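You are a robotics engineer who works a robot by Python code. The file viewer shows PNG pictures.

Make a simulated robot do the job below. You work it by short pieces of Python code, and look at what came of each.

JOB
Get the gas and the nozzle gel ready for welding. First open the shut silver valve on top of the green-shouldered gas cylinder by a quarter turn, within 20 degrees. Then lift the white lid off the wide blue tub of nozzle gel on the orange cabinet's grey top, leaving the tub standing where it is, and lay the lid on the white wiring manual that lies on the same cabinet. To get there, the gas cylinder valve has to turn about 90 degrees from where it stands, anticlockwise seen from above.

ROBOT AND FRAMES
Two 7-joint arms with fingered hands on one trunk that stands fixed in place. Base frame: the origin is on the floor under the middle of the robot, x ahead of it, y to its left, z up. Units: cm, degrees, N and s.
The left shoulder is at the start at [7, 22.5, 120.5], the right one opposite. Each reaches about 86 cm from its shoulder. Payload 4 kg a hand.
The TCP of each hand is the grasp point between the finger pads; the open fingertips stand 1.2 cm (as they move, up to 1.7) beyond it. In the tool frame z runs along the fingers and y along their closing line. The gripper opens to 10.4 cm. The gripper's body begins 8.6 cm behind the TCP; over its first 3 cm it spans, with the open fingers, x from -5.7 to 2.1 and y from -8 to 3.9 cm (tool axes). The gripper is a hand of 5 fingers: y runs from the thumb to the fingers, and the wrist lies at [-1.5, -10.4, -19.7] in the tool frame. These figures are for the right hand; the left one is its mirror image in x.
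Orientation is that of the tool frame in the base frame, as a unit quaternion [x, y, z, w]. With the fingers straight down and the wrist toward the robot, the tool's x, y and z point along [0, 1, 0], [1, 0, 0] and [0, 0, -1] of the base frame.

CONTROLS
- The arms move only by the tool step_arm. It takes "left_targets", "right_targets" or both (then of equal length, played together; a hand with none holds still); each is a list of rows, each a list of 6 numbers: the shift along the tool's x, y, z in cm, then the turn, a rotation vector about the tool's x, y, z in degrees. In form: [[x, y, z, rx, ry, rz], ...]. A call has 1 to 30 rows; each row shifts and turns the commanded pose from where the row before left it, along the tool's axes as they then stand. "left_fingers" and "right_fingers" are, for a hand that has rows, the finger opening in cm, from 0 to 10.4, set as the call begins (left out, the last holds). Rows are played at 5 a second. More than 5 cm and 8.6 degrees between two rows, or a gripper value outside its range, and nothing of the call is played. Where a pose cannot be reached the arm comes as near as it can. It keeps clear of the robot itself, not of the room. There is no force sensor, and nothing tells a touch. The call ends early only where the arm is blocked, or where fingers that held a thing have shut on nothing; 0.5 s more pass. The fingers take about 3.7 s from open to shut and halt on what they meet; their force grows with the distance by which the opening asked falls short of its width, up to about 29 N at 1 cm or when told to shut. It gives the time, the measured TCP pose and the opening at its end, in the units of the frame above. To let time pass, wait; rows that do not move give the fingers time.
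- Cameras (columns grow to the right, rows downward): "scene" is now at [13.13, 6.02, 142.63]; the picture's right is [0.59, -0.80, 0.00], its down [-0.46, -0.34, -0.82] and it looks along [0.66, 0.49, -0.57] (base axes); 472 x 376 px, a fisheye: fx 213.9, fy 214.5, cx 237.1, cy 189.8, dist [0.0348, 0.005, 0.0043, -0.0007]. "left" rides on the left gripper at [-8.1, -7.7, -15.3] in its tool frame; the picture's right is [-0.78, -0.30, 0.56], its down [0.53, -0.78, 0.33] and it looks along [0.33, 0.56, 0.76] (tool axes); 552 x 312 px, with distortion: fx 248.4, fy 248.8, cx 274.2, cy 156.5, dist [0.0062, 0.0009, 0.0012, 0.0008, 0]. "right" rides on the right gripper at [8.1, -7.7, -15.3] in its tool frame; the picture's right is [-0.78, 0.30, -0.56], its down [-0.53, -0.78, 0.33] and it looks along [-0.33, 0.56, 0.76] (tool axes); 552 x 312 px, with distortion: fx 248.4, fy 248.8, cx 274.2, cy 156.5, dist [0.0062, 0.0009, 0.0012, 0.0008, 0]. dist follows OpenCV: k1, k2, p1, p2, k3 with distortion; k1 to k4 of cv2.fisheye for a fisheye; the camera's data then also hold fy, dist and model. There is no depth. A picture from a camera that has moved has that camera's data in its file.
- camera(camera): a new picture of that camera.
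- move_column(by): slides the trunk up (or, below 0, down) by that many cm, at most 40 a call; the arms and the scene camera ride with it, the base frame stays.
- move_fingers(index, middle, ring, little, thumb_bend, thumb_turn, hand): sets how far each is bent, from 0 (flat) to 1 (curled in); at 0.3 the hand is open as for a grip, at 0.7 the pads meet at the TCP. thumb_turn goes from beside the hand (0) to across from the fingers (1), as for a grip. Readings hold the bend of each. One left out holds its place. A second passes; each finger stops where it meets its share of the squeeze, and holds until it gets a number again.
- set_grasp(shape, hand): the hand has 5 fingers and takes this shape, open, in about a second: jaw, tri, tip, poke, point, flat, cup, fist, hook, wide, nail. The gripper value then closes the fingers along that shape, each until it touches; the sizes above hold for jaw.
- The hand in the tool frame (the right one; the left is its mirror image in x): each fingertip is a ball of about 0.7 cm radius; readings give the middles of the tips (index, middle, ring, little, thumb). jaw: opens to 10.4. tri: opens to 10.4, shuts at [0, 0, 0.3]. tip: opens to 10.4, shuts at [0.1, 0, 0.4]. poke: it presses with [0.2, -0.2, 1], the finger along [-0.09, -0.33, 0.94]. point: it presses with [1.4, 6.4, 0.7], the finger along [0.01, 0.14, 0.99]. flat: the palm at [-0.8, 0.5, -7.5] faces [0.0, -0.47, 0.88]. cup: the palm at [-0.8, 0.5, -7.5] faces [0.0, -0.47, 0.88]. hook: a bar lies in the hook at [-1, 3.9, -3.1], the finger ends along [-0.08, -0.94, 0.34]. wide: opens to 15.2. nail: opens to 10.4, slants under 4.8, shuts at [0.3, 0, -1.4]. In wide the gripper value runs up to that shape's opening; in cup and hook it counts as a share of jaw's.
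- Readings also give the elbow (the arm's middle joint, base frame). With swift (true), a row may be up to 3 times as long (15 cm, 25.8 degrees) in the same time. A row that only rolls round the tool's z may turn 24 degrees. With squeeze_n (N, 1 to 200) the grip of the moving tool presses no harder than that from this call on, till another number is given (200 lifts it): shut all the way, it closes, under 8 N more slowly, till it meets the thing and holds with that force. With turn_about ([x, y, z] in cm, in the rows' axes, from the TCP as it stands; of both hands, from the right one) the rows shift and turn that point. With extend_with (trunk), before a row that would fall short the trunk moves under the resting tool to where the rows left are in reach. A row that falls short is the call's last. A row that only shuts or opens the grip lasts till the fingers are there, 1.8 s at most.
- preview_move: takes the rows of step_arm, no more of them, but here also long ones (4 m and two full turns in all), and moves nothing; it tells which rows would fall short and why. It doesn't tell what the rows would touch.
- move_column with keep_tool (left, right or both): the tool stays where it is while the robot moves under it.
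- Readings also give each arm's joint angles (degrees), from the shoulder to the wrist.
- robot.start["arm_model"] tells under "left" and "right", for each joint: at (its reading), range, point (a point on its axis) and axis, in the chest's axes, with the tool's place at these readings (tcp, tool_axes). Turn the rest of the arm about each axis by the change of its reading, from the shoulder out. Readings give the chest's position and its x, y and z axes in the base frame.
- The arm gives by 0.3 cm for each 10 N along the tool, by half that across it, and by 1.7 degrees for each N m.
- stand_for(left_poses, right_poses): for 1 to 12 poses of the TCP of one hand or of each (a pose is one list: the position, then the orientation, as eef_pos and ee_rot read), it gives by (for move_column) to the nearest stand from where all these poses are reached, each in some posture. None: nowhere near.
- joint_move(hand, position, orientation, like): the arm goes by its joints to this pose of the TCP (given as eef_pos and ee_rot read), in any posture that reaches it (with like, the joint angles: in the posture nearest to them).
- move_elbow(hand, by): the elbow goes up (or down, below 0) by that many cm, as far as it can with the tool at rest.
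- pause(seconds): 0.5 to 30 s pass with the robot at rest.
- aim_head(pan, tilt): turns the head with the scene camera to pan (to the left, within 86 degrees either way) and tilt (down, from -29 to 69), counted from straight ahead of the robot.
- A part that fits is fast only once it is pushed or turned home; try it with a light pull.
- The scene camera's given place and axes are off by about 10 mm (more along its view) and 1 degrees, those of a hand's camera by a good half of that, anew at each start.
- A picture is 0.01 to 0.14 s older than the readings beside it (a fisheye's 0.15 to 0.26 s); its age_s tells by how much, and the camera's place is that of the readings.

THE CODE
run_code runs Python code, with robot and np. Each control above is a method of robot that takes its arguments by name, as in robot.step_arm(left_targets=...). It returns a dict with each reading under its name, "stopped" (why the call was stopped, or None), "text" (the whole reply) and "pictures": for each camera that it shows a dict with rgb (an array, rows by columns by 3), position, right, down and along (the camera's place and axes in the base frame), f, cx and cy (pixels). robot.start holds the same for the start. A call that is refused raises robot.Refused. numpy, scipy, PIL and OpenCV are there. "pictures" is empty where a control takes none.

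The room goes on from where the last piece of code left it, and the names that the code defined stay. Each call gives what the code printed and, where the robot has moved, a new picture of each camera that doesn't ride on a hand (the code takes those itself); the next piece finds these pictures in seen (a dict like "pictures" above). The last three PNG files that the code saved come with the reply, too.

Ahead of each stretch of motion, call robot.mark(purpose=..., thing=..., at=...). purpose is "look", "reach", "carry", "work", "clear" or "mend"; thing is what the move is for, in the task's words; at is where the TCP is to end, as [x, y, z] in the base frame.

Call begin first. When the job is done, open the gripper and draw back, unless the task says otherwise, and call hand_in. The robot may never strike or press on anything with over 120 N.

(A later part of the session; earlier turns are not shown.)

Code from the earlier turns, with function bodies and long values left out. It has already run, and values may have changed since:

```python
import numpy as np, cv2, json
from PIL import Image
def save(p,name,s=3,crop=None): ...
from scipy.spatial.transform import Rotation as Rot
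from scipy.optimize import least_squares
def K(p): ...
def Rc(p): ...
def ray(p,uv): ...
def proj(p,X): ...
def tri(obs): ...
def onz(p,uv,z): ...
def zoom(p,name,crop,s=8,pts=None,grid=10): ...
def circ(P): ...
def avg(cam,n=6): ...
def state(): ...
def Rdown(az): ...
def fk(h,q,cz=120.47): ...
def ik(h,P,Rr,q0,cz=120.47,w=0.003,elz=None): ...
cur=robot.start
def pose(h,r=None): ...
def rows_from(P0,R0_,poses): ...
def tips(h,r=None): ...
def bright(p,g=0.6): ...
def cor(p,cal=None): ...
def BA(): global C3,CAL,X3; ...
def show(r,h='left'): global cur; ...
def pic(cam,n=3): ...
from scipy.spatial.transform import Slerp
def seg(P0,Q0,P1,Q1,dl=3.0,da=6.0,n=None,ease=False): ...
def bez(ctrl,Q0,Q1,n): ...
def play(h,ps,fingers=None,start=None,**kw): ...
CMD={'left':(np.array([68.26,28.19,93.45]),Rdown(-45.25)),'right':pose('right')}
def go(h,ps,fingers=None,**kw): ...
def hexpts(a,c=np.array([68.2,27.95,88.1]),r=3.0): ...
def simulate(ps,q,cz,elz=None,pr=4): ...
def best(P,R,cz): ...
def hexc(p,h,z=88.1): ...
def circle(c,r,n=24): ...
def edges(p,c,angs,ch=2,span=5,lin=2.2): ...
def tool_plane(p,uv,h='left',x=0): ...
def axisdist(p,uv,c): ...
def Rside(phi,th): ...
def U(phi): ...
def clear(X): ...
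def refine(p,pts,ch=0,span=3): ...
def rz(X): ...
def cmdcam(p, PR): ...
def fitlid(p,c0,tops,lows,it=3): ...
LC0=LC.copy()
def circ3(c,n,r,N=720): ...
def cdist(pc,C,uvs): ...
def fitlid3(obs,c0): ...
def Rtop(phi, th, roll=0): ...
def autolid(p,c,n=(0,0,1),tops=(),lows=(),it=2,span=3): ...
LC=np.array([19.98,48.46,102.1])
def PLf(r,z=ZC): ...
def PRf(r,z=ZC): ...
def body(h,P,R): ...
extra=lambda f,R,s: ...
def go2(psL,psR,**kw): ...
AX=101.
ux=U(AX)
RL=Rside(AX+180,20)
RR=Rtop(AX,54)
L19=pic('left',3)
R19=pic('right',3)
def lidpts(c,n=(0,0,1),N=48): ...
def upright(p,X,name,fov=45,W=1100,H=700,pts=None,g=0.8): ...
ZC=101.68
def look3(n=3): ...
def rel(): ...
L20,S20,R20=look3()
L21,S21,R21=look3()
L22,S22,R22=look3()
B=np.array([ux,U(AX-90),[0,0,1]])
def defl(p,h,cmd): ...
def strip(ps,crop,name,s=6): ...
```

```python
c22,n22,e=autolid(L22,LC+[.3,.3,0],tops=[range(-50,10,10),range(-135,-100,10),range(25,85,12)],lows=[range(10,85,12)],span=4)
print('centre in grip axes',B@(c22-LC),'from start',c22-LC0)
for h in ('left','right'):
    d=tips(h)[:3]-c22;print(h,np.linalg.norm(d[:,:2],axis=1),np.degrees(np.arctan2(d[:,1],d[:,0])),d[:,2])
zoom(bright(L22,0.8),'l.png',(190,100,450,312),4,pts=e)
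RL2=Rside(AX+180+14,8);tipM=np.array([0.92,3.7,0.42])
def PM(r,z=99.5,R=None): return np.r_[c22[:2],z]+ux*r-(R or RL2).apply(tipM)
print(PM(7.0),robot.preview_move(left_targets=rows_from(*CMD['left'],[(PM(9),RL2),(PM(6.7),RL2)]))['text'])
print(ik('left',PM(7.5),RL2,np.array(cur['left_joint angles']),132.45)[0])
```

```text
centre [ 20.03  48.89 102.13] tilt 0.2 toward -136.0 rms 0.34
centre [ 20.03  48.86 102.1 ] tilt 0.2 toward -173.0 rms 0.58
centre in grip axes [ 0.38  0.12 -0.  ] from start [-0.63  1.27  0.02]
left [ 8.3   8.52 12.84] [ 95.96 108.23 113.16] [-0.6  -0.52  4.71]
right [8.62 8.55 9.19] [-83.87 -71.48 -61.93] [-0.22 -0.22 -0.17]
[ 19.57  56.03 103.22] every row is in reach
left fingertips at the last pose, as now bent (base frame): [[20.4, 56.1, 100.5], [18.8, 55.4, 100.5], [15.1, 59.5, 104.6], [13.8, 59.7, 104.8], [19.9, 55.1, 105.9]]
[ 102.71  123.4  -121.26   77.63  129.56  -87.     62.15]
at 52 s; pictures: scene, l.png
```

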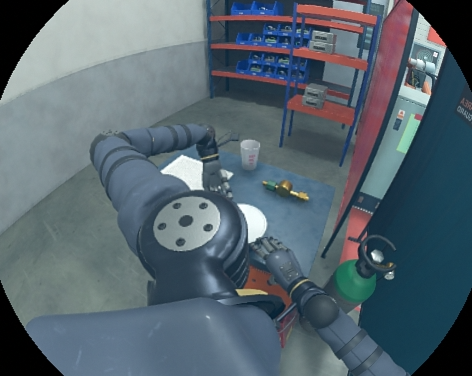

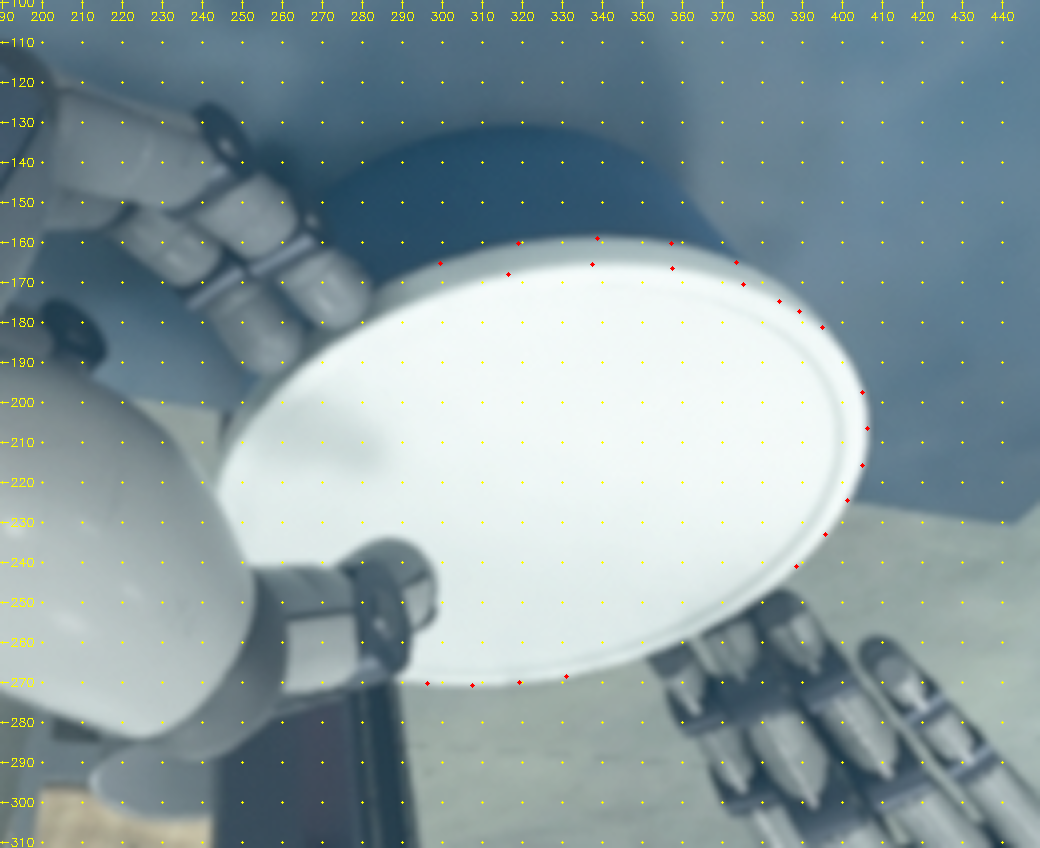

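```python
sl=Slerp([0,1],Rot.concatenate([RL,RL2]))
P0=CMD['left'][0]
psL=[(P0+ux*0.4,RL),(P0+ux*1.0,RL)]+[(PM(r,z,sl(t)),sl(t)) for r,z,t in ((9.2,100.6,.25),(9.2,100.0,.55),(8.8,99.6,.85),(8.2,99.5,1),(7.7,99.5,1),(7.3,99.5,1),(6.95,99.5,1))]
psR=[(PRf(r,z),RR) for r,z in ((8.15,ZC),(8.35,ZC),(8.4,ZC-.05),(8.4,ZC-.1),(8.4,ZC-.12),(8.35,ZC-.12),(8.25,ZC-.12),(8.08,ZC-.12),(7.92,ZC-.12))]
print(np.round(rows_from(*CMD['left'],psL),2))
robot.mark(purpose='reach',thing='blue tub of nozzle gel',at=psL[-1][0].tolist())
r=go2(psL,psR,left_fingers=6.0)
L23,S23,R23=look3()
def status(L,R_,c0):
    defl(L,'left',CMD['left']);defl(R_,'right',CMD['right'])
    for h in ('left','right'):
        d=tips(h)[[0,1,2,4]]-c0;print(h,'r',np.linalg.norm(d[:,:2],axis=1),'az',np.degrees(np.arctan2(d[:,1],d[:,0])),'h',d[:,2])
status(L23,R23,c22)
zoom(bright(L23,0.7),'l.png',(190,100,450,312),4,pts=proj(cor(L23),lidpts(c22)+list(tips('left'))))
upright(R23,LC-[0,0,2],'r.png',fov=50)
```

```text
[[ 0.    0.14 -0.38  0.    0.    0.  ]
 [ 0.    0.21 -0.56  0.    0.    0.  ]
 [-1.03  0.25 -0.47  2.99 -3.4  -0.85]
 [-0.02  0.63 -0.12  3.58 -4.08 -1.02]
 [ 0.03  0.35  0.18  3.58 -4.08 -1.02]
 [ 0.11  0.02  0.45  1.79 -2.04 -0.51]
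 [ 0.12 -0.07  0.48  0.    0.    0.  ]
 [ 0.1  -0.05  0.38  0.    0.    0.  ]
 [ 0.08 -0.05  0.34  0.    0.    0.  ]]
t 54.3 stopped None
left [ 19.41  56.41 103.3 ] y [-0.06  0.14 -0.99] z [ 0.42 -0.89 -0.16] az 113.4 w 6.16 q [100.9, 123.6, -120.4, 78.9, 129.6, -85.4, 62.3] el [-9.44, 50.53, 128.3] cz 132.4
  bend [0.47, 0.47, 0.95, 0.96, 0.46, 1.0] tips [[-0.89, 3.71, 0.37], [0.78, 3.81, 0.3], [2.52, -0.68, -5.45], [3.64, -0.82, -6.11], [0.02, -3.79, 0.35]]
right [22.17 35.79 98.61] y [-0.15  0.78  0.6 ] z [-0.12  0.59 -0.8 ] az 101.0 w 10.22 q [56.1, -11.9, -105.4, 84.4, -143.9, 7.2, -158.2] el [33.31, -13.84, 114.12] cz 132.4
  bend [0.32, 0.32, 0.3, 0.3, 0.3, 0.97] tips [[0.52, 5.5, 0.38], [-1.11, 5.66, 0.46], [-2.8, 5.91, 0.06], [-4.3, 5.74, -1.86], [-0.03, -6.02, 0.23]]
left read [ 0.45 -0.08  0.08] fk [ 0.53 -0.04 -0.03] cam [ 0.51 -0.32 -0.13] rot [-0.01  1.11  0.14]
right read [ 0.02 -0.02  0.18] fk [-0.03  0.16  0.23] cam [-0.09  0.03  0.13] rot [0.07 0.91 0.03]
left r [ 8.14  7.64 12.37  6.68] az [ 89.21 100.83 114.57  92.15] h [-2.52 -2.61  2.72  4.89]
right r [ 8.66  8.47  8.81 17.92] az [-85.03 -74.12 -63.12 -80.16] h [-0.49 -0.46  0.01 -7.29]
at 54 s; pictures: scene, l.png, r.png
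```

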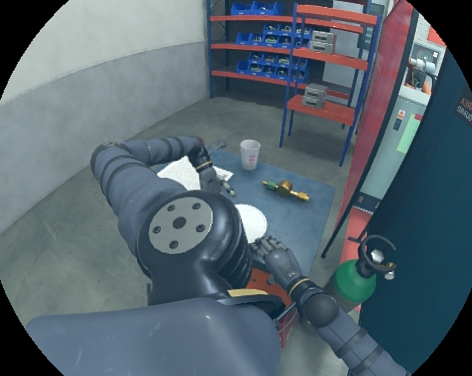

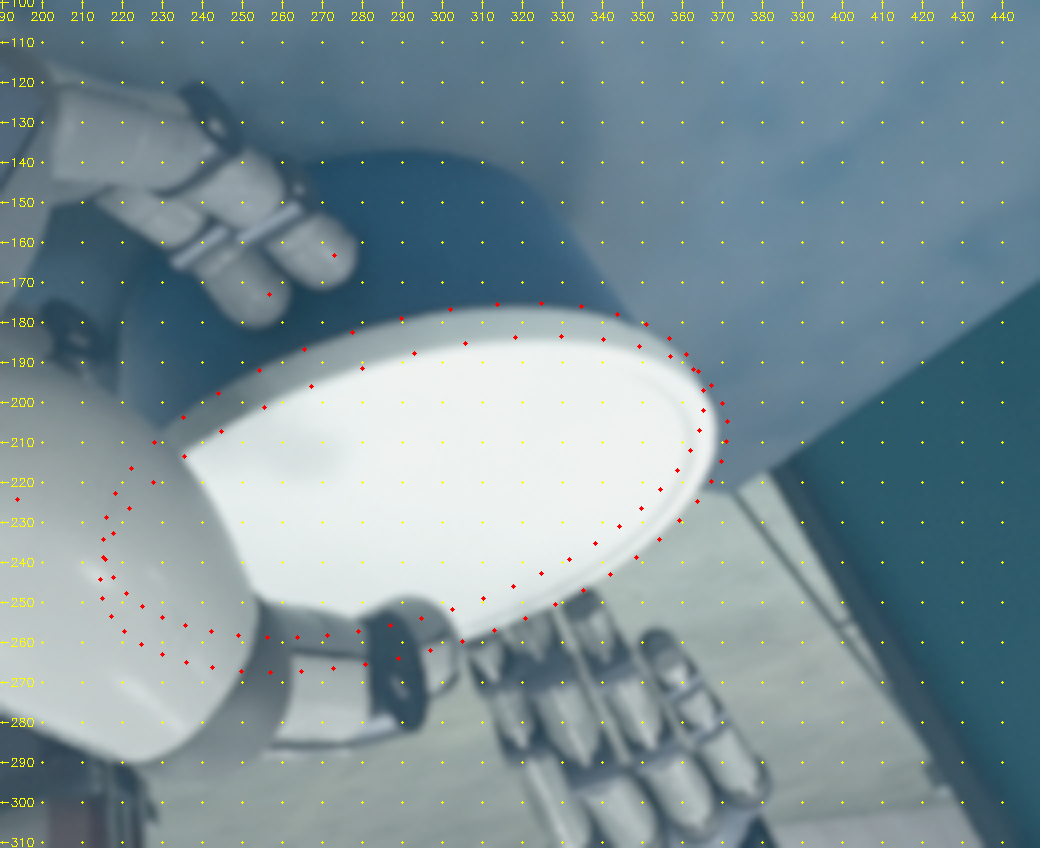

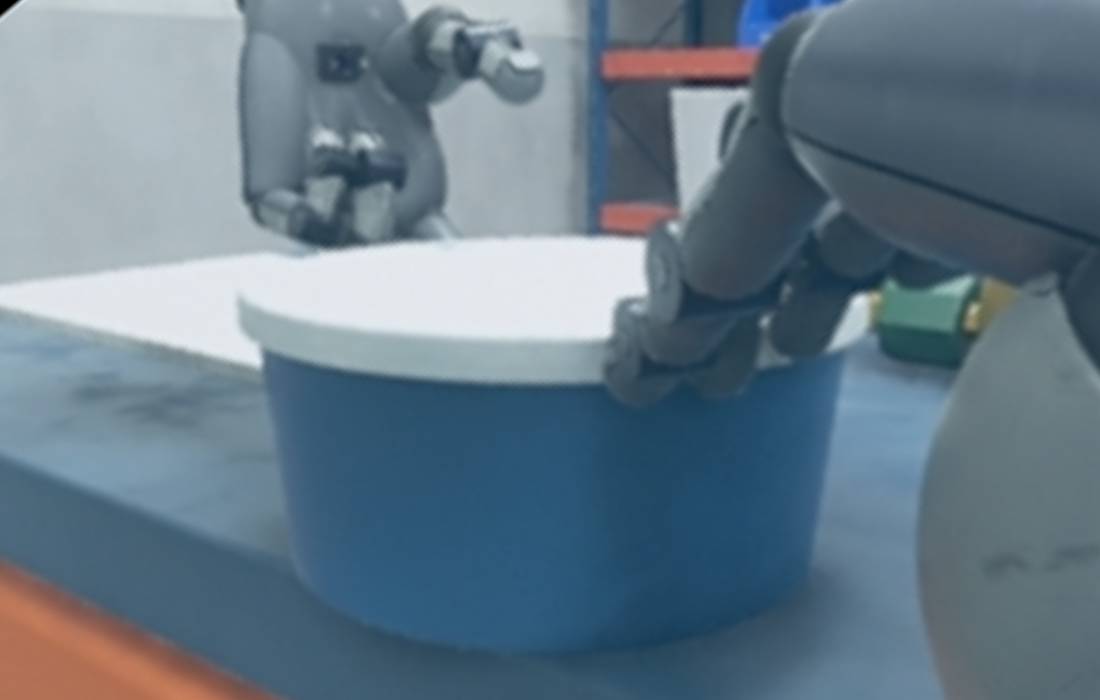

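```python
RL3=Rside(AX+180+11.5,8)
robot.mark(purpose='work',thing='white lid of the nozzle gel tub',at=PM(6.55,99.5,RL3).tolist())
r=go2(seg(*CMD['left'],PM(6.55,99.5,RL3),RL3,n=2),seg(*CMD['right'],PRf(7.7,ZC-.1),RR,n=2))
show(robot.move_fingers(hand='left',index=0.55,thumb_bend=0.66),'both')
L24,S24,R24=look3(2);status(L24,R24,c22)
zoom(bright(L24,0.7),'l.png',(200,110,390,290),5,pts=proj(cor(L24),list(tips('left'))))
upright(R24,LC-[0,0,2],'r.png',fov=50)
```

```text
t 55.2 stopped None
left [ 19.45  56.36 103.26] y [-0.05  0.15 -0.99] z [ 0.38 -0.91 -0.16] az 109.4 w 6.13 q [101.1, 122.4, -120.7, 78.0, 129.2, -86.5, 60.4] el [-8.56, 51.46, 128.26] cz 132.39
  bend [0.47, 0.47, 0.95, 0.96, 0.46, 1.0] tips [[-0.89, 3.71, 0.37], [0.79, 3.71, 0.24], [2.52, -0.68, -5.45], [3.64, -0.82, -6.11], [0.02, -3.79, 0.35]]
right [22.32 35.65 98.45] y [-0.15  0.78  0.6 ] z [-0.12  0.59 -0.8 ] az 101.1 w 10.13 q [56.1, -11.8, -105.6, 84.3, -143.9, 6.8, -158.3] el [33.29, -13.87, 114.02] cz 132.39
  bend [0.33, 0.31, 0.3, 0.3, 0.3, 0.97] tips [[0.59, 5.76, 0.33], [-1.13, 5.65, 0.55], [-2.8, 5.91, 0.06], [-4.3, 5.74, -1.86], [-0.03, -6.02, 0.23]]
t 56.5 stopped None
left [ 19.37  56.42 103.17] y [-0.05  0.16 -0.99] z [ 0.38 -0.91 -0.16] az 109.1 w 2.48 q [101.0, 122.4, -120.7, 78.1, 129.1, -86.4, 60.5] el [-8.56, 51.46, 128.26] cz 132.4
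  bend [0.55, 0.47, 0.95, 0.96, 0.66, 1.0] tips [[-0.63, 2.64, 0.43], [0.86, 3.63, 0.29], [2.52, -0.68, -5.45], [3.64, -0.82, -6.11], [-0.26, -1.28, 0.3]]
right [22.38 35.63 98.53] y [-0.15  0.78  0.6 ] z [-0.11  0.59 -0.8 ] az 100.8 w 9.98 q [55.9, -11.8, -105.4, 84.3, -144.0, 7.1, -158.3] el [33.26, -13.37, 113.88] cz 132.4
  bend [0.33, 0.32, 0.3, 0.3, 0.3, 0.97] tips [[0.61, 5.55, 0.28], [-1.03, 5.69, 0.37], [-2.8, 5.91, 0.06], [-4.3, 5.74, -1.86], [-0.03, -6.02, 0.23]]
left read [ 0.91 -0.12 -0.05] fk [ 0.92 -0.05 -0.1 ] cam [ 0.96 -0.13 -0.15] rot [-0.26  1.57  0.05]
right read [-0.4   0.16  0.08] fk [-0.3   0.2   0.08] cam [-0.26  0.23  0.  ] rot [ 0.02  1.02 -0.22]
left r [ 7.82  7.69 12.5   7.19] az [ 90.4  101.54 113.66  91.86] h [-1.6  -2.56  2.62  2.29]
right r [ 8.87  8.71  9.07 18.11] az [-84.21 -73.5  -62.32 -79.65] h [-0.45 -0.44 -0.06 -7.38]
at 57 s; pictures: scene, l.png, r.png
```

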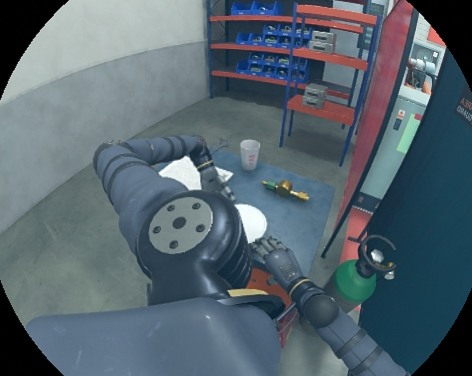

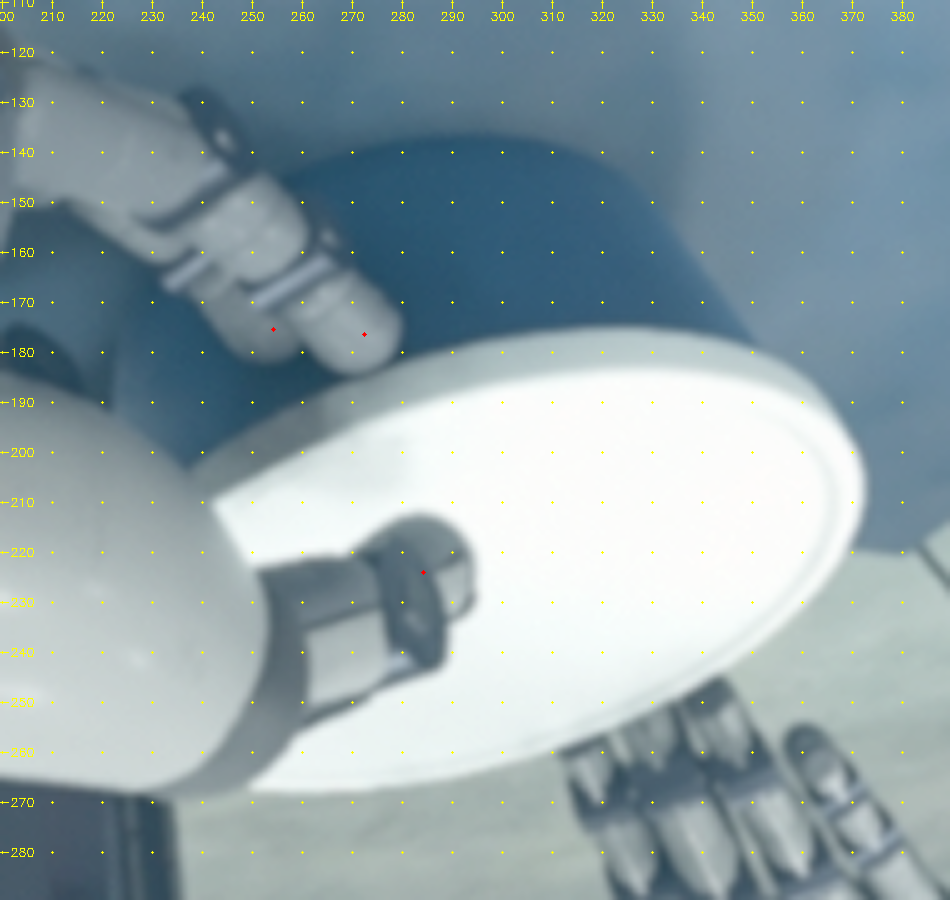

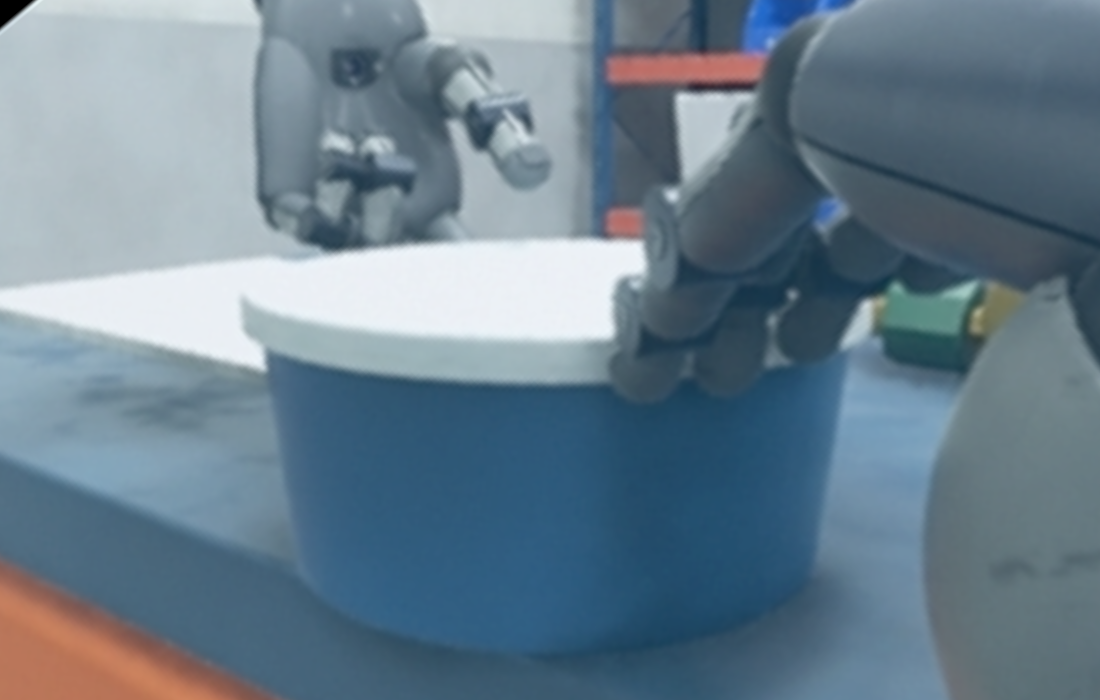

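```python
show(robot.move_fingers(hand='left',index=0.64),'both')
L25,S25,R25=look3(2);status(L25,R25,c22)
zoom(bright(L25,0.7),'l.png',(200,110,390,290),5,pts=proj(cor(L25),list(tips('left'))))
upright(R25,LC-[0,0,2],'r.png',fov=50)
```

```text
t 57.8 stopped None
left [ 19.35  56.45 103.09] y [-0.06  0.15 -0.99] z [ 0.39 -0.91 -0.16] az 110.0 w 2.3 q [101.0, 122.5, -120.8, 78.0, 129.1, -86.4, 60.6] el [-8.94, 51.21, 128.24] cz 132.39
  bend [0.55, 0.47, 0.95, 0.96, 0.66, 1.0] tips [[-0.67, 2.51, 0.54], [0.9, 3.7, 0.49], [2.52, -0.68, -5.45], [3.64, -0.82, -6.11], [-0.26, -1.28, 0.3]]
right [22.43 35.59 98.53] y [-0.15  0.78  0.6 ] z [-0.11  0.59 -0.8 ] az 100.6 w 10.21 q [55.3, -11.6, -104.9, 84.6, -144.5, 7.6, -158.5] el [32.93, -13.8, 113.72] cz 132.39
  bend [0.32, 0.32, 0.3, 0.3, 0.3, 0.97] tips [[0.64, 5.49, 0.4], [-1.03, 5.69, 0.37], [-2.8, 5.91, 0.06], [-4.3, 5.74, -1.86], [-0.03, -6.02, 0.23]]
left read [ 0.94 -0.14 -0.13] fk [ 0.98 -0.15 -0.17] cam [ 0.92 -0.09 -0.18] rot [-0.21  1.4   0.45]
right read [-0.44  0.2   0.08] fk [-0.29  0.14  0.16] cam [-0.34  0.17  0.04] rot [-0.14  1.11 -0.51]
left r [ 7.74  7.51 12.52  7.23] az [ 89.93 101.68 113.85  91.99] h [-1.57 -2.75  2.53  2.21]
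right r [ 8.89  8.78  9.16 18.15] az [-84.02 -73.17 -62.1  -79.56] h [-0.58 -0.43 -0.04 -7.38]
at 58 s; pictures: scene, l.png, r.png
```

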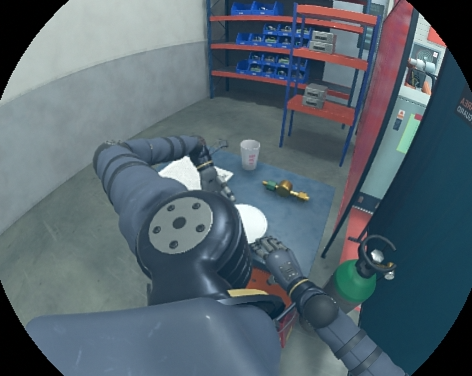

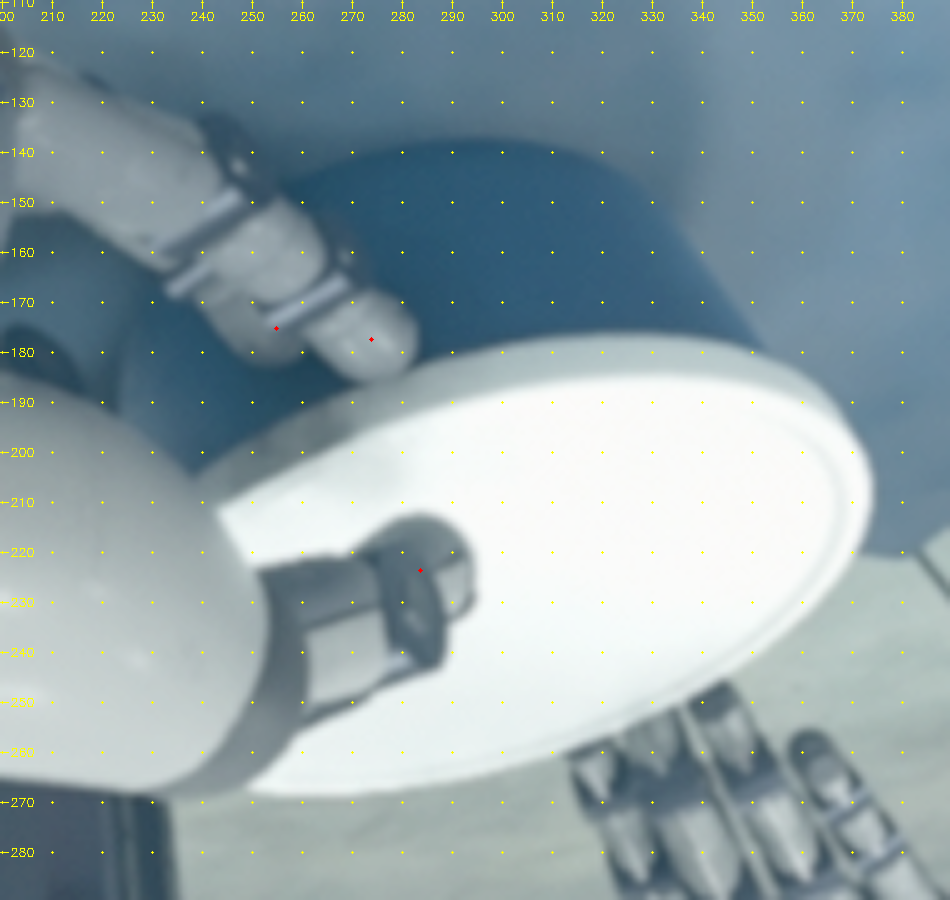

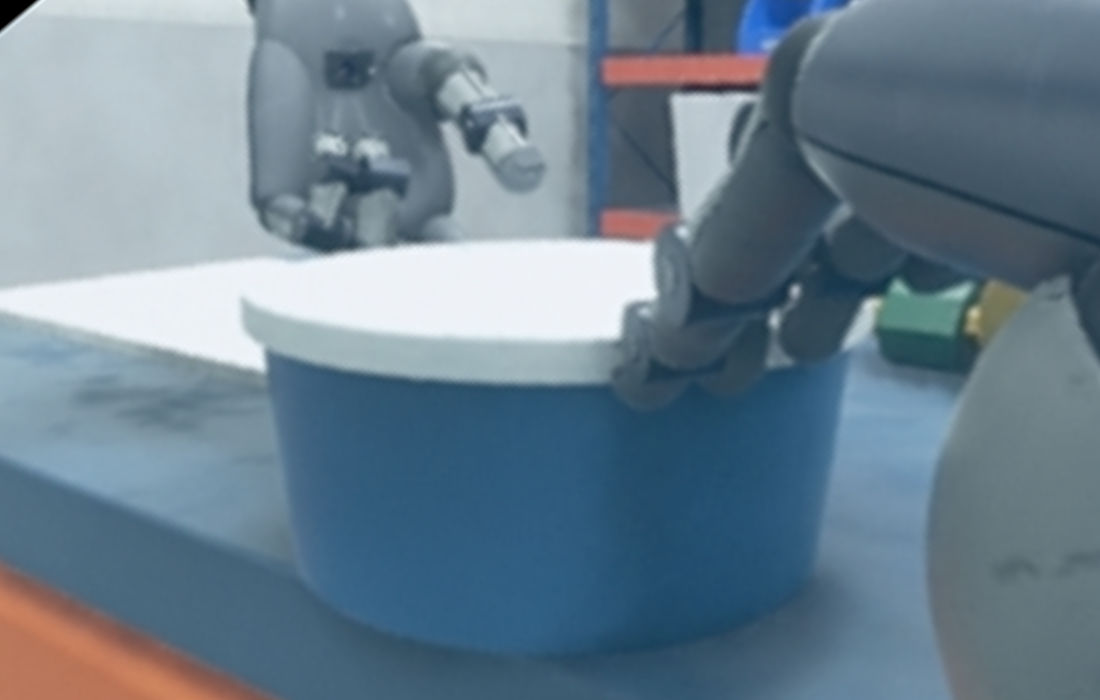

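```python
RL4=Rside(AX+180+20.5,8)
r=go('left',seg(*CMD['left'],PM(6.5,99.55,RL4),RL4,n=4))
L26,S26,R26=look3(2);status(L26,R26,c22)
zoom(bright(L26,0.7),'l.png',(200,110,390,290),5,pts=proj(cor(L26),list(tips('left'))))
upright(R26,LC-[0,0,2],'r.png',fov=50)
```

```text
t 59.1 stopped None
left [ 19.29  56.61 103.15] y [-0.08  0.15 -0.99] z [ 0.52 -0.84 -0.17] az 117.1 w 2.17 q [99.6, 127.5, -119.0, 82.6, 129.9, -80.8, 66.5] el [-11.13, 49.44, 128.32] cz 132.39
  bend [0.56, 0.47, 0.95, 0.96, 0.66, 1.0] tips [[-0.69, 2.25, 0.62], [0.77, 3.73, 0.28], [2.52, -0.68, -5.45], [3.64, -0.82, -6.11], [-0.26, -1.28, 0.3]]
left read [ 1.02 -0.14 -0.12] fk [ 1.06 -0.19 -0.11] cam [ 0.9  -0.25 -0.25] rot [-0.18  1.82  0.32]
right read [-0.6   0.33 -0.04] fk [-0.36  0.24  0.  ] cam [-0.52  0.17 -0.06] rot [-0.07  0.75 -0.62]
left r [ 7.93  7.82 12.27  7.45] az [ 89.99 101.29 117.53  92.01] h [-1.26 -2.68  2.6   2.27]
right r [ 8.84  8.55  9.33 18.28] az [-82.97 -71.67 -61.5  -79.21] h [-0.39 -0.5  -0.2  -7.37]
at 59 s; pictures: scene, l.png, r.png
```

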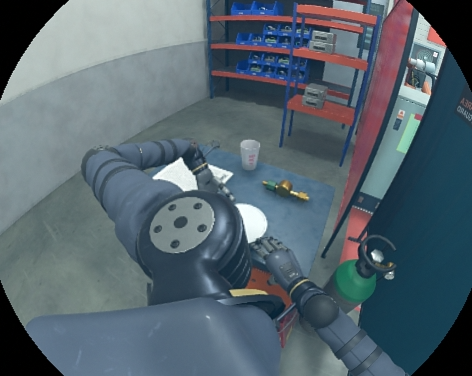

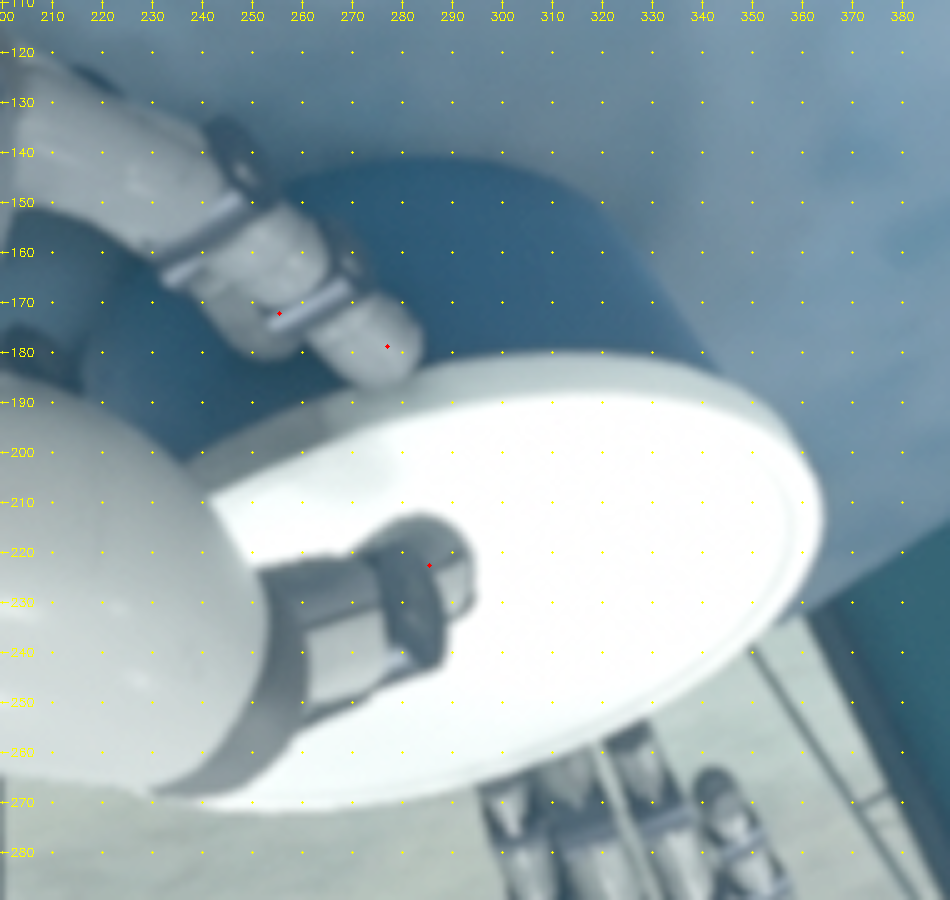

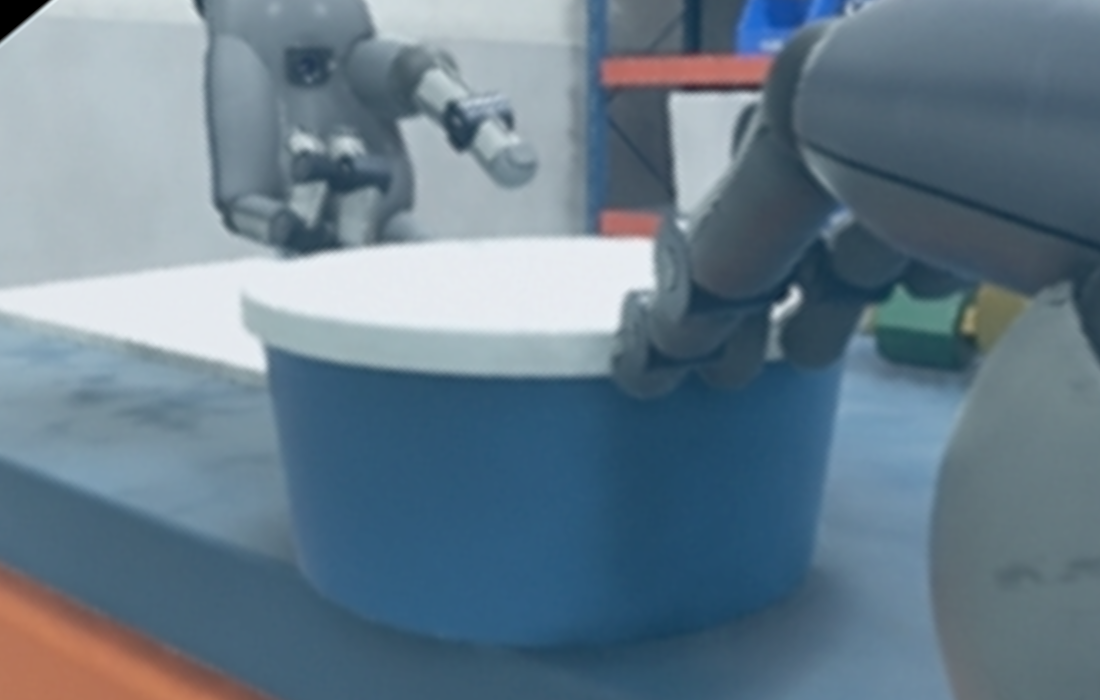

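```python
r=go('left',seg(*CMD['left'],PM(6.45,100.15,RL4),RL4,n=2))
show(robot.move_fingers(hand='left',middle=0.39),'both')
L27,S27,R27=look3(2);status(L27,R27,c22)
zoom(bright(L27,0.7),'l.png',(200,110,390,290),5,pts=proj(cor(L27),list(tips('left'))))
upright(R27,LC-[0,0,2],'r.png',fov=50)
```

```text
t 60.0 stopped None
left [ 19.21  56.58 103.66] y [-0.08  0.15 -0.99] z [ 0.52 -0.84 -0.17] az 116.9 w 2.12 q [98.9, 127.8, -118.0, 83.5, 129.9, -80.8, 67.3] el [-11.42, 49.56, 128.67] cz 132.39
  bend [0.56, 0.43, 0.95, 0.96, 0.66, 1.0] tips [[-0.73, 2.25, 0.66], [0.8, 4.14, 0.41], [2.52, -0.68, -5.45], [3.64, -0.82, -6.11], [-0.26, -1.28, 0.3]]
t 61.3 stopped None
left [ 19.42  56.39 103.64] y [-0.08  0.14 -0.99] z [ 0.53 -0.83 -0.16] az 119.9 w 2.22 q [98.9, 127.8, -118.0, 83.5, 130.3, -80.9, 67.8] el [-11.4, 49.9, 128.69] cz 132.39
  bend [0.55, 0.39, 0.95, 0.96, 0.66, 1.0] tips [[-0.91, 2.43, 0.57], [0.78, 4.66, 0.41], [2.52, -0.68, -5.45], [3.64, -0.82, -6.11], [-0.26, -1.28, 0.3]]
right [22.32 35.6  98.29] y [-0.15  0.79  0.6 ] z [-0.11  0.59 -0.8 ] az 100.7 w 10.38 q [55.3, -11.7, -105.1, 84.4, -144.4, 7.7, -158.5] el [33.06, -14.11, 113.65] cz 132.39
  bend [0.3, 0.3, 0.3, 0.3, 0.3, 0.97] tips [[0.62, 5.8, 0.22], [-1.07, 5.88, 0.39], [-2.8, 5.91, 0.06], [-4.3, 5.74, -1.86], [-0.02, -5.92, 0.17]]
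left read [ 0.83 -0.06 -0.23] fk [ 0.91 -0.07 -0.14] cam [ 0.85 -0.08 -0.21] rot [0.06 1.32 1.02]
right read [-0.41  0.09 -0.16] fk [-0.3   0.13 -0.06] cam [-0.36  0.12 -0.1 ] rot [-0.03  0.76 -0.37]
left r [ 7.89  7.55 11.99  7.24] az [ 88.05 100.84 117.71  90.99] h [-0.94 -3.13  3.07  2.76]
right r [ 8.72  8.56  9.07 18.1 ] az [-84.73 -73.49 -62.67 -79.91] h [-0.51 -0.6  -0.32 -7.49]
at 61 s; pictures: scene, l.png, r.png
```

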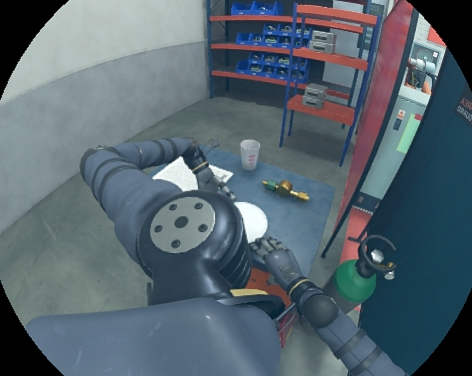

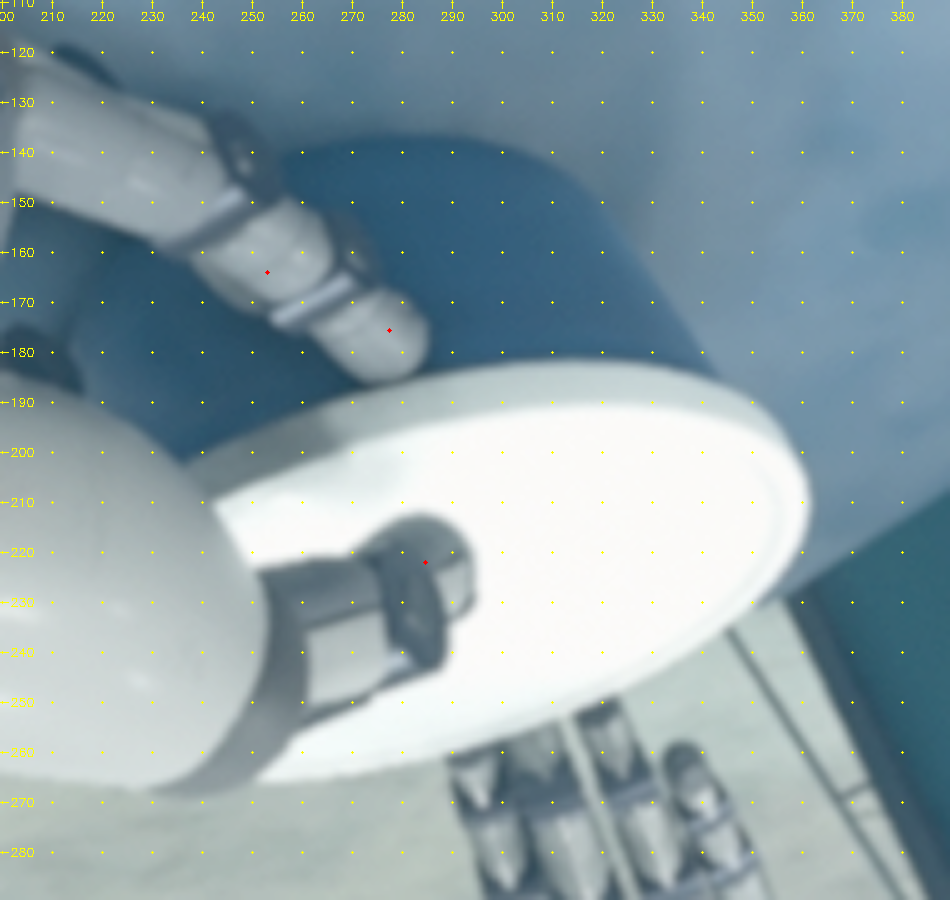

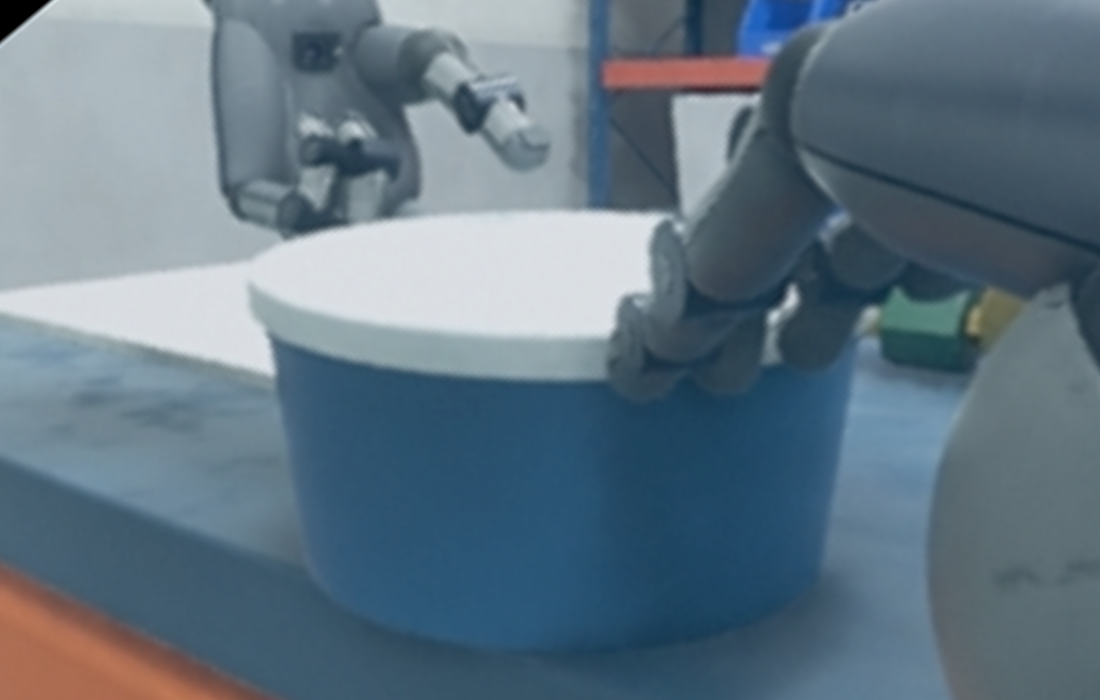

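```python
top27=refine(L27,[(245,208.5),(255,203.5),(264,200)])+refine(L27,[(275,196),(290,192.5),(305,190.5),(320,190.5),(335,191.5)],span=2)+refine(L27,[(361.5,213),(356,226),(345,238),(333,245.5)])+refine(L27,[(286,263),(272,265.5),(256,266.5)])
low27=refine(L27,[(240,200),(252,194.5),(264,189.5)])+refine(L27,[(290,183),(305,181.3),(320,181.3),(335,183.7),(350,190),(357,197)])
c27,n27=fitlid3([(L27,top27,low27)],c22)
c27b,n27b,e=autolid(R27,c27,n27,tops=[range(-160,-95,10),range(60,130,10)],lows=[range(-160,-95,10)],it=1)
def fittub(obs,c0):
    def f(x):
        n=np.array([x[3],x[4],1.]);n/=np.linalg.norm(n);e=[]
        for p,bot,sil in obs:
            pc=cor(p);e.append(cdist(pc,circ3(x[:3],n,6.5),bot))
            if sil:
                d=np.atleast_2d(ray(pc,sil));m=np.cross(d,n);m/=np.linalg.norm(m,axis=1)[:,None];w=pc['position']-x[:3]
                hh=np.array([np.linalg.lstsq(np.c_[n,-di],w,rcond=None)[0][0] for di in d]);e.append((abs(m@w)-(6.58+0.1*hh))*9)
        return np.concatenate(e)
    s=least_squares(f,np.r_[c0[:2],94.8,0,0],loss='soft_l1');n=np.r_[s.x[3:],1];n/=np.linalg.norm(n)
    print('tub',s.x[:3],'tilt',np.degrees(np.arccos(n[2])).round(1),'toward',np.degrees(np.arctan2(n[1],n[0])).round(0),'rms',s.fun.std().round(2));return s.x[:3],n
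def tubR(p,c):
    c=np.r_[c[:2],94.75];pc=cor(p);C=circ3(c,(0,0,1),6.5,360);bot=refine(p,proj(pc,C[np.arange(-150,-10,14)%360]),span=3)
    v=c-pc['position'];a=np.degrees(np.arctan2(-v[1],-v[0]));D=np.hypot(*v[:2]);sil=[]
    for s in (1,-1):
        sil+=refine(p,proj(pc,[c+[0,0,h]+(6.58+.1*h)*U(a+s*np.degrees(np.arccos(6.9/D))) for h in (1,2,3,4)]),span=3)
    return (p,bot,sil)
for p in (R23,R26,R27):fittub([tubR(p,c22)],c22)
d=tips('left')[[0,1,4]]-c27;print('tips vs lid r,h',np.linalg.norm(np.cross(d,n27),axis=1),d@n27)
upright(L27,c22-[0,0,2],'l.png',fov=60,H=800);upright(L26,c22-[0,0,2],'l0.png',fov=60,H=800)
```

```text
centre [ 20.26  48.64 102.43] tilt 3.1 toward -91.0 rms 0.29
centre [ 20.13  49.77 102.29] tilt 4.1 toward -95.0 rms 0.6
tub [20.03 48.08 95.18] tilt 0.5 toward -93.0 rms 0.49
tub [20.07 48.12 95.18] tilt 0.5 toward -94.0 rms 0.75
tub [20.23 48.49 94.95] tilt 0.5 toward -48.0 rms 0.74
tips vs lid r,h [8.02 7.62 7.59] [-1.71 -3.87  2.02]
at 61 s; pictures: l.png, l0.png
```

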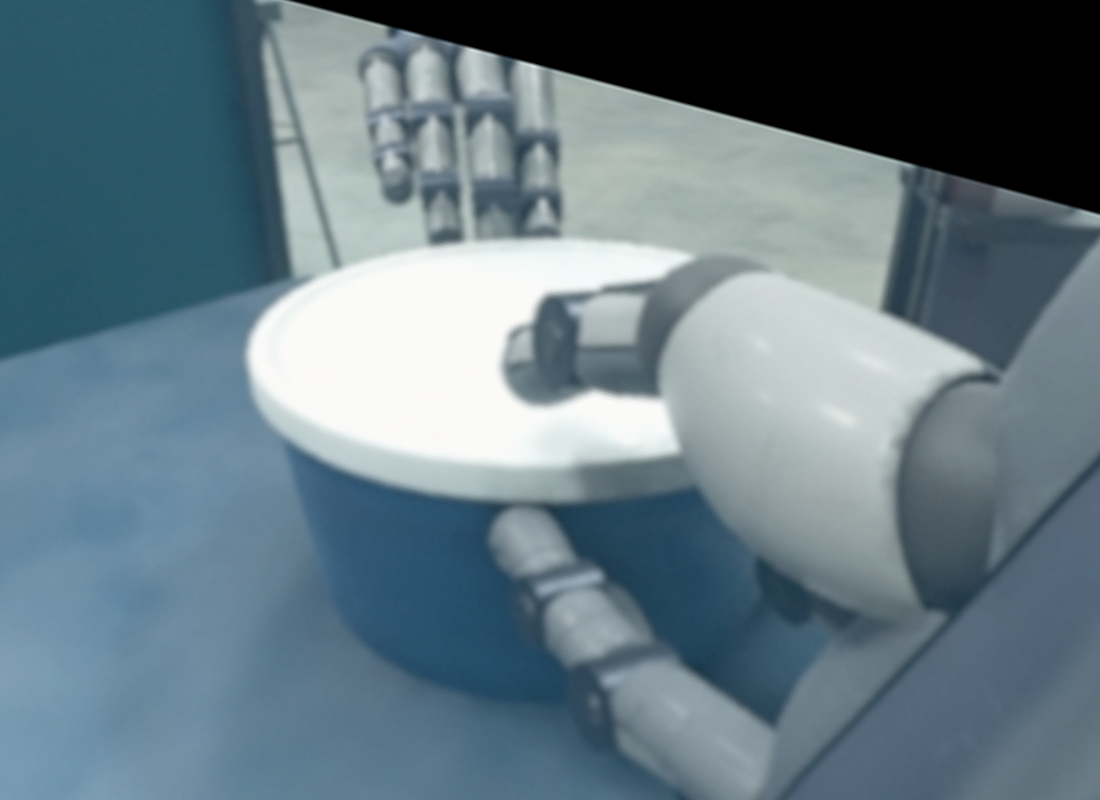

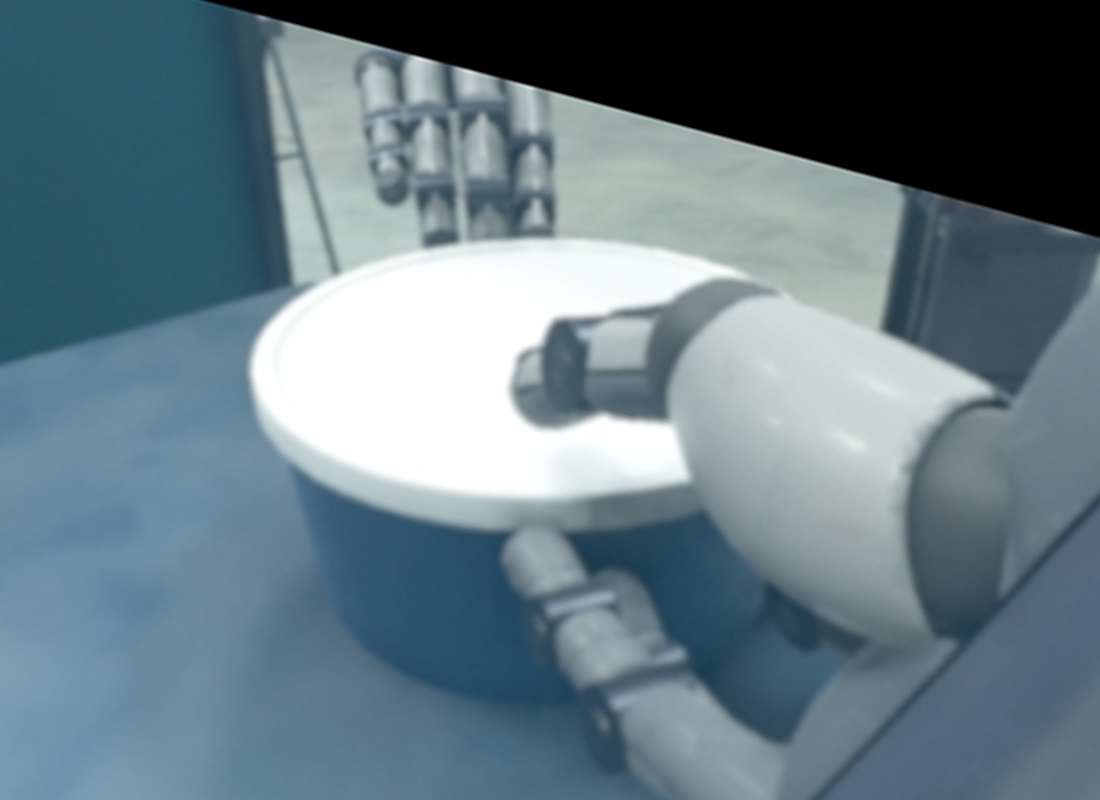

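```python
r=go2(seg(*CMD['left'],PM(7.2,100.1,RL4),RL4,n=4),seg(*CMD['right'],PRf(8.22,ZC-.1),RR,n=4))
L28,S28,R28=look3(2);status(L28,R28,c22)
upright(L28,c22-[0,0,1],'l.png',fov=60,H=800)
zoom(bright(L28,0.7),'l0.png',(200,110,390,290),5,pts=proj(cor(L28),list(tips('left'))))
upright(R28,LC-[0,0,2],'r.png',fov=50)
```

```text
t 62.6 stopped None
left [ 19.31  56.65 103.67] y [-0.07  0.13 -0.99] z [ 0.52 -0.84 -0.15] az 120.5 w 2.15 q [99.4, 127.0, -118.6, 82.0, 131.0, -82.1, 66.9] el [-11.09, 50.05, 128.85] cz 132.46
  bend [0.56, 0.41, 0.95, 0.96, 0.66, 1.0] tips [[-0.8, 2.35, 0.58], [0.79, 4.53, 0.34], [2.52, -0.68, -5.45], [3.64, -0.82, -6.11], [-0.26, -1.28, 0.3]]
right [22.5  35.4  98.31] y [-0.15  0.79  0.59] z [-0.11  0.58 -0.81] az 100.9 w 10.25 q [56.3, -11.6, -105.6, 84.8, -143.8, 8.1, -158.1] el [33.29, -14.18, 114.43] cz 132.46
  bend [0.31, 0.28, 0.3, 0.3, 0.3, 0.97] tips [[0.62, 5.8, 0.22], [-1.04, 6.32, 0.28], [-2.8, 5.91, 0.06], [-4.3, 5.74, -1.86], [-0.02, -5.92, 0.17]]
left read [ 0.35 -0.11 -0.15] fk [ 0.31 -0.04 -0.07] cam [ 0.28  0.03 -0.22] rot [-0.06  0.42  0.42]
right read [-0.12  0.23 -0.14] fk [-0.1   0.2  -0.16] cam [-0.03  0.05 -0.19] rot [-0.03  0.03 -0.15]
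left r [ 8.02  7.81 12.32  7.52] az [ 89.34 101.41 117.34  91.86] h [-0.83 -2.96  3.03  2.8 ]
right r [ 8.9   8.46  9.27 18.37] az [-83.83 -72.82 -62.26 -79.41] h [-0.55 -0.3  -0.36 -7.41]
at 63 s; pictures: scene, l.png, l0.png, r.png
```

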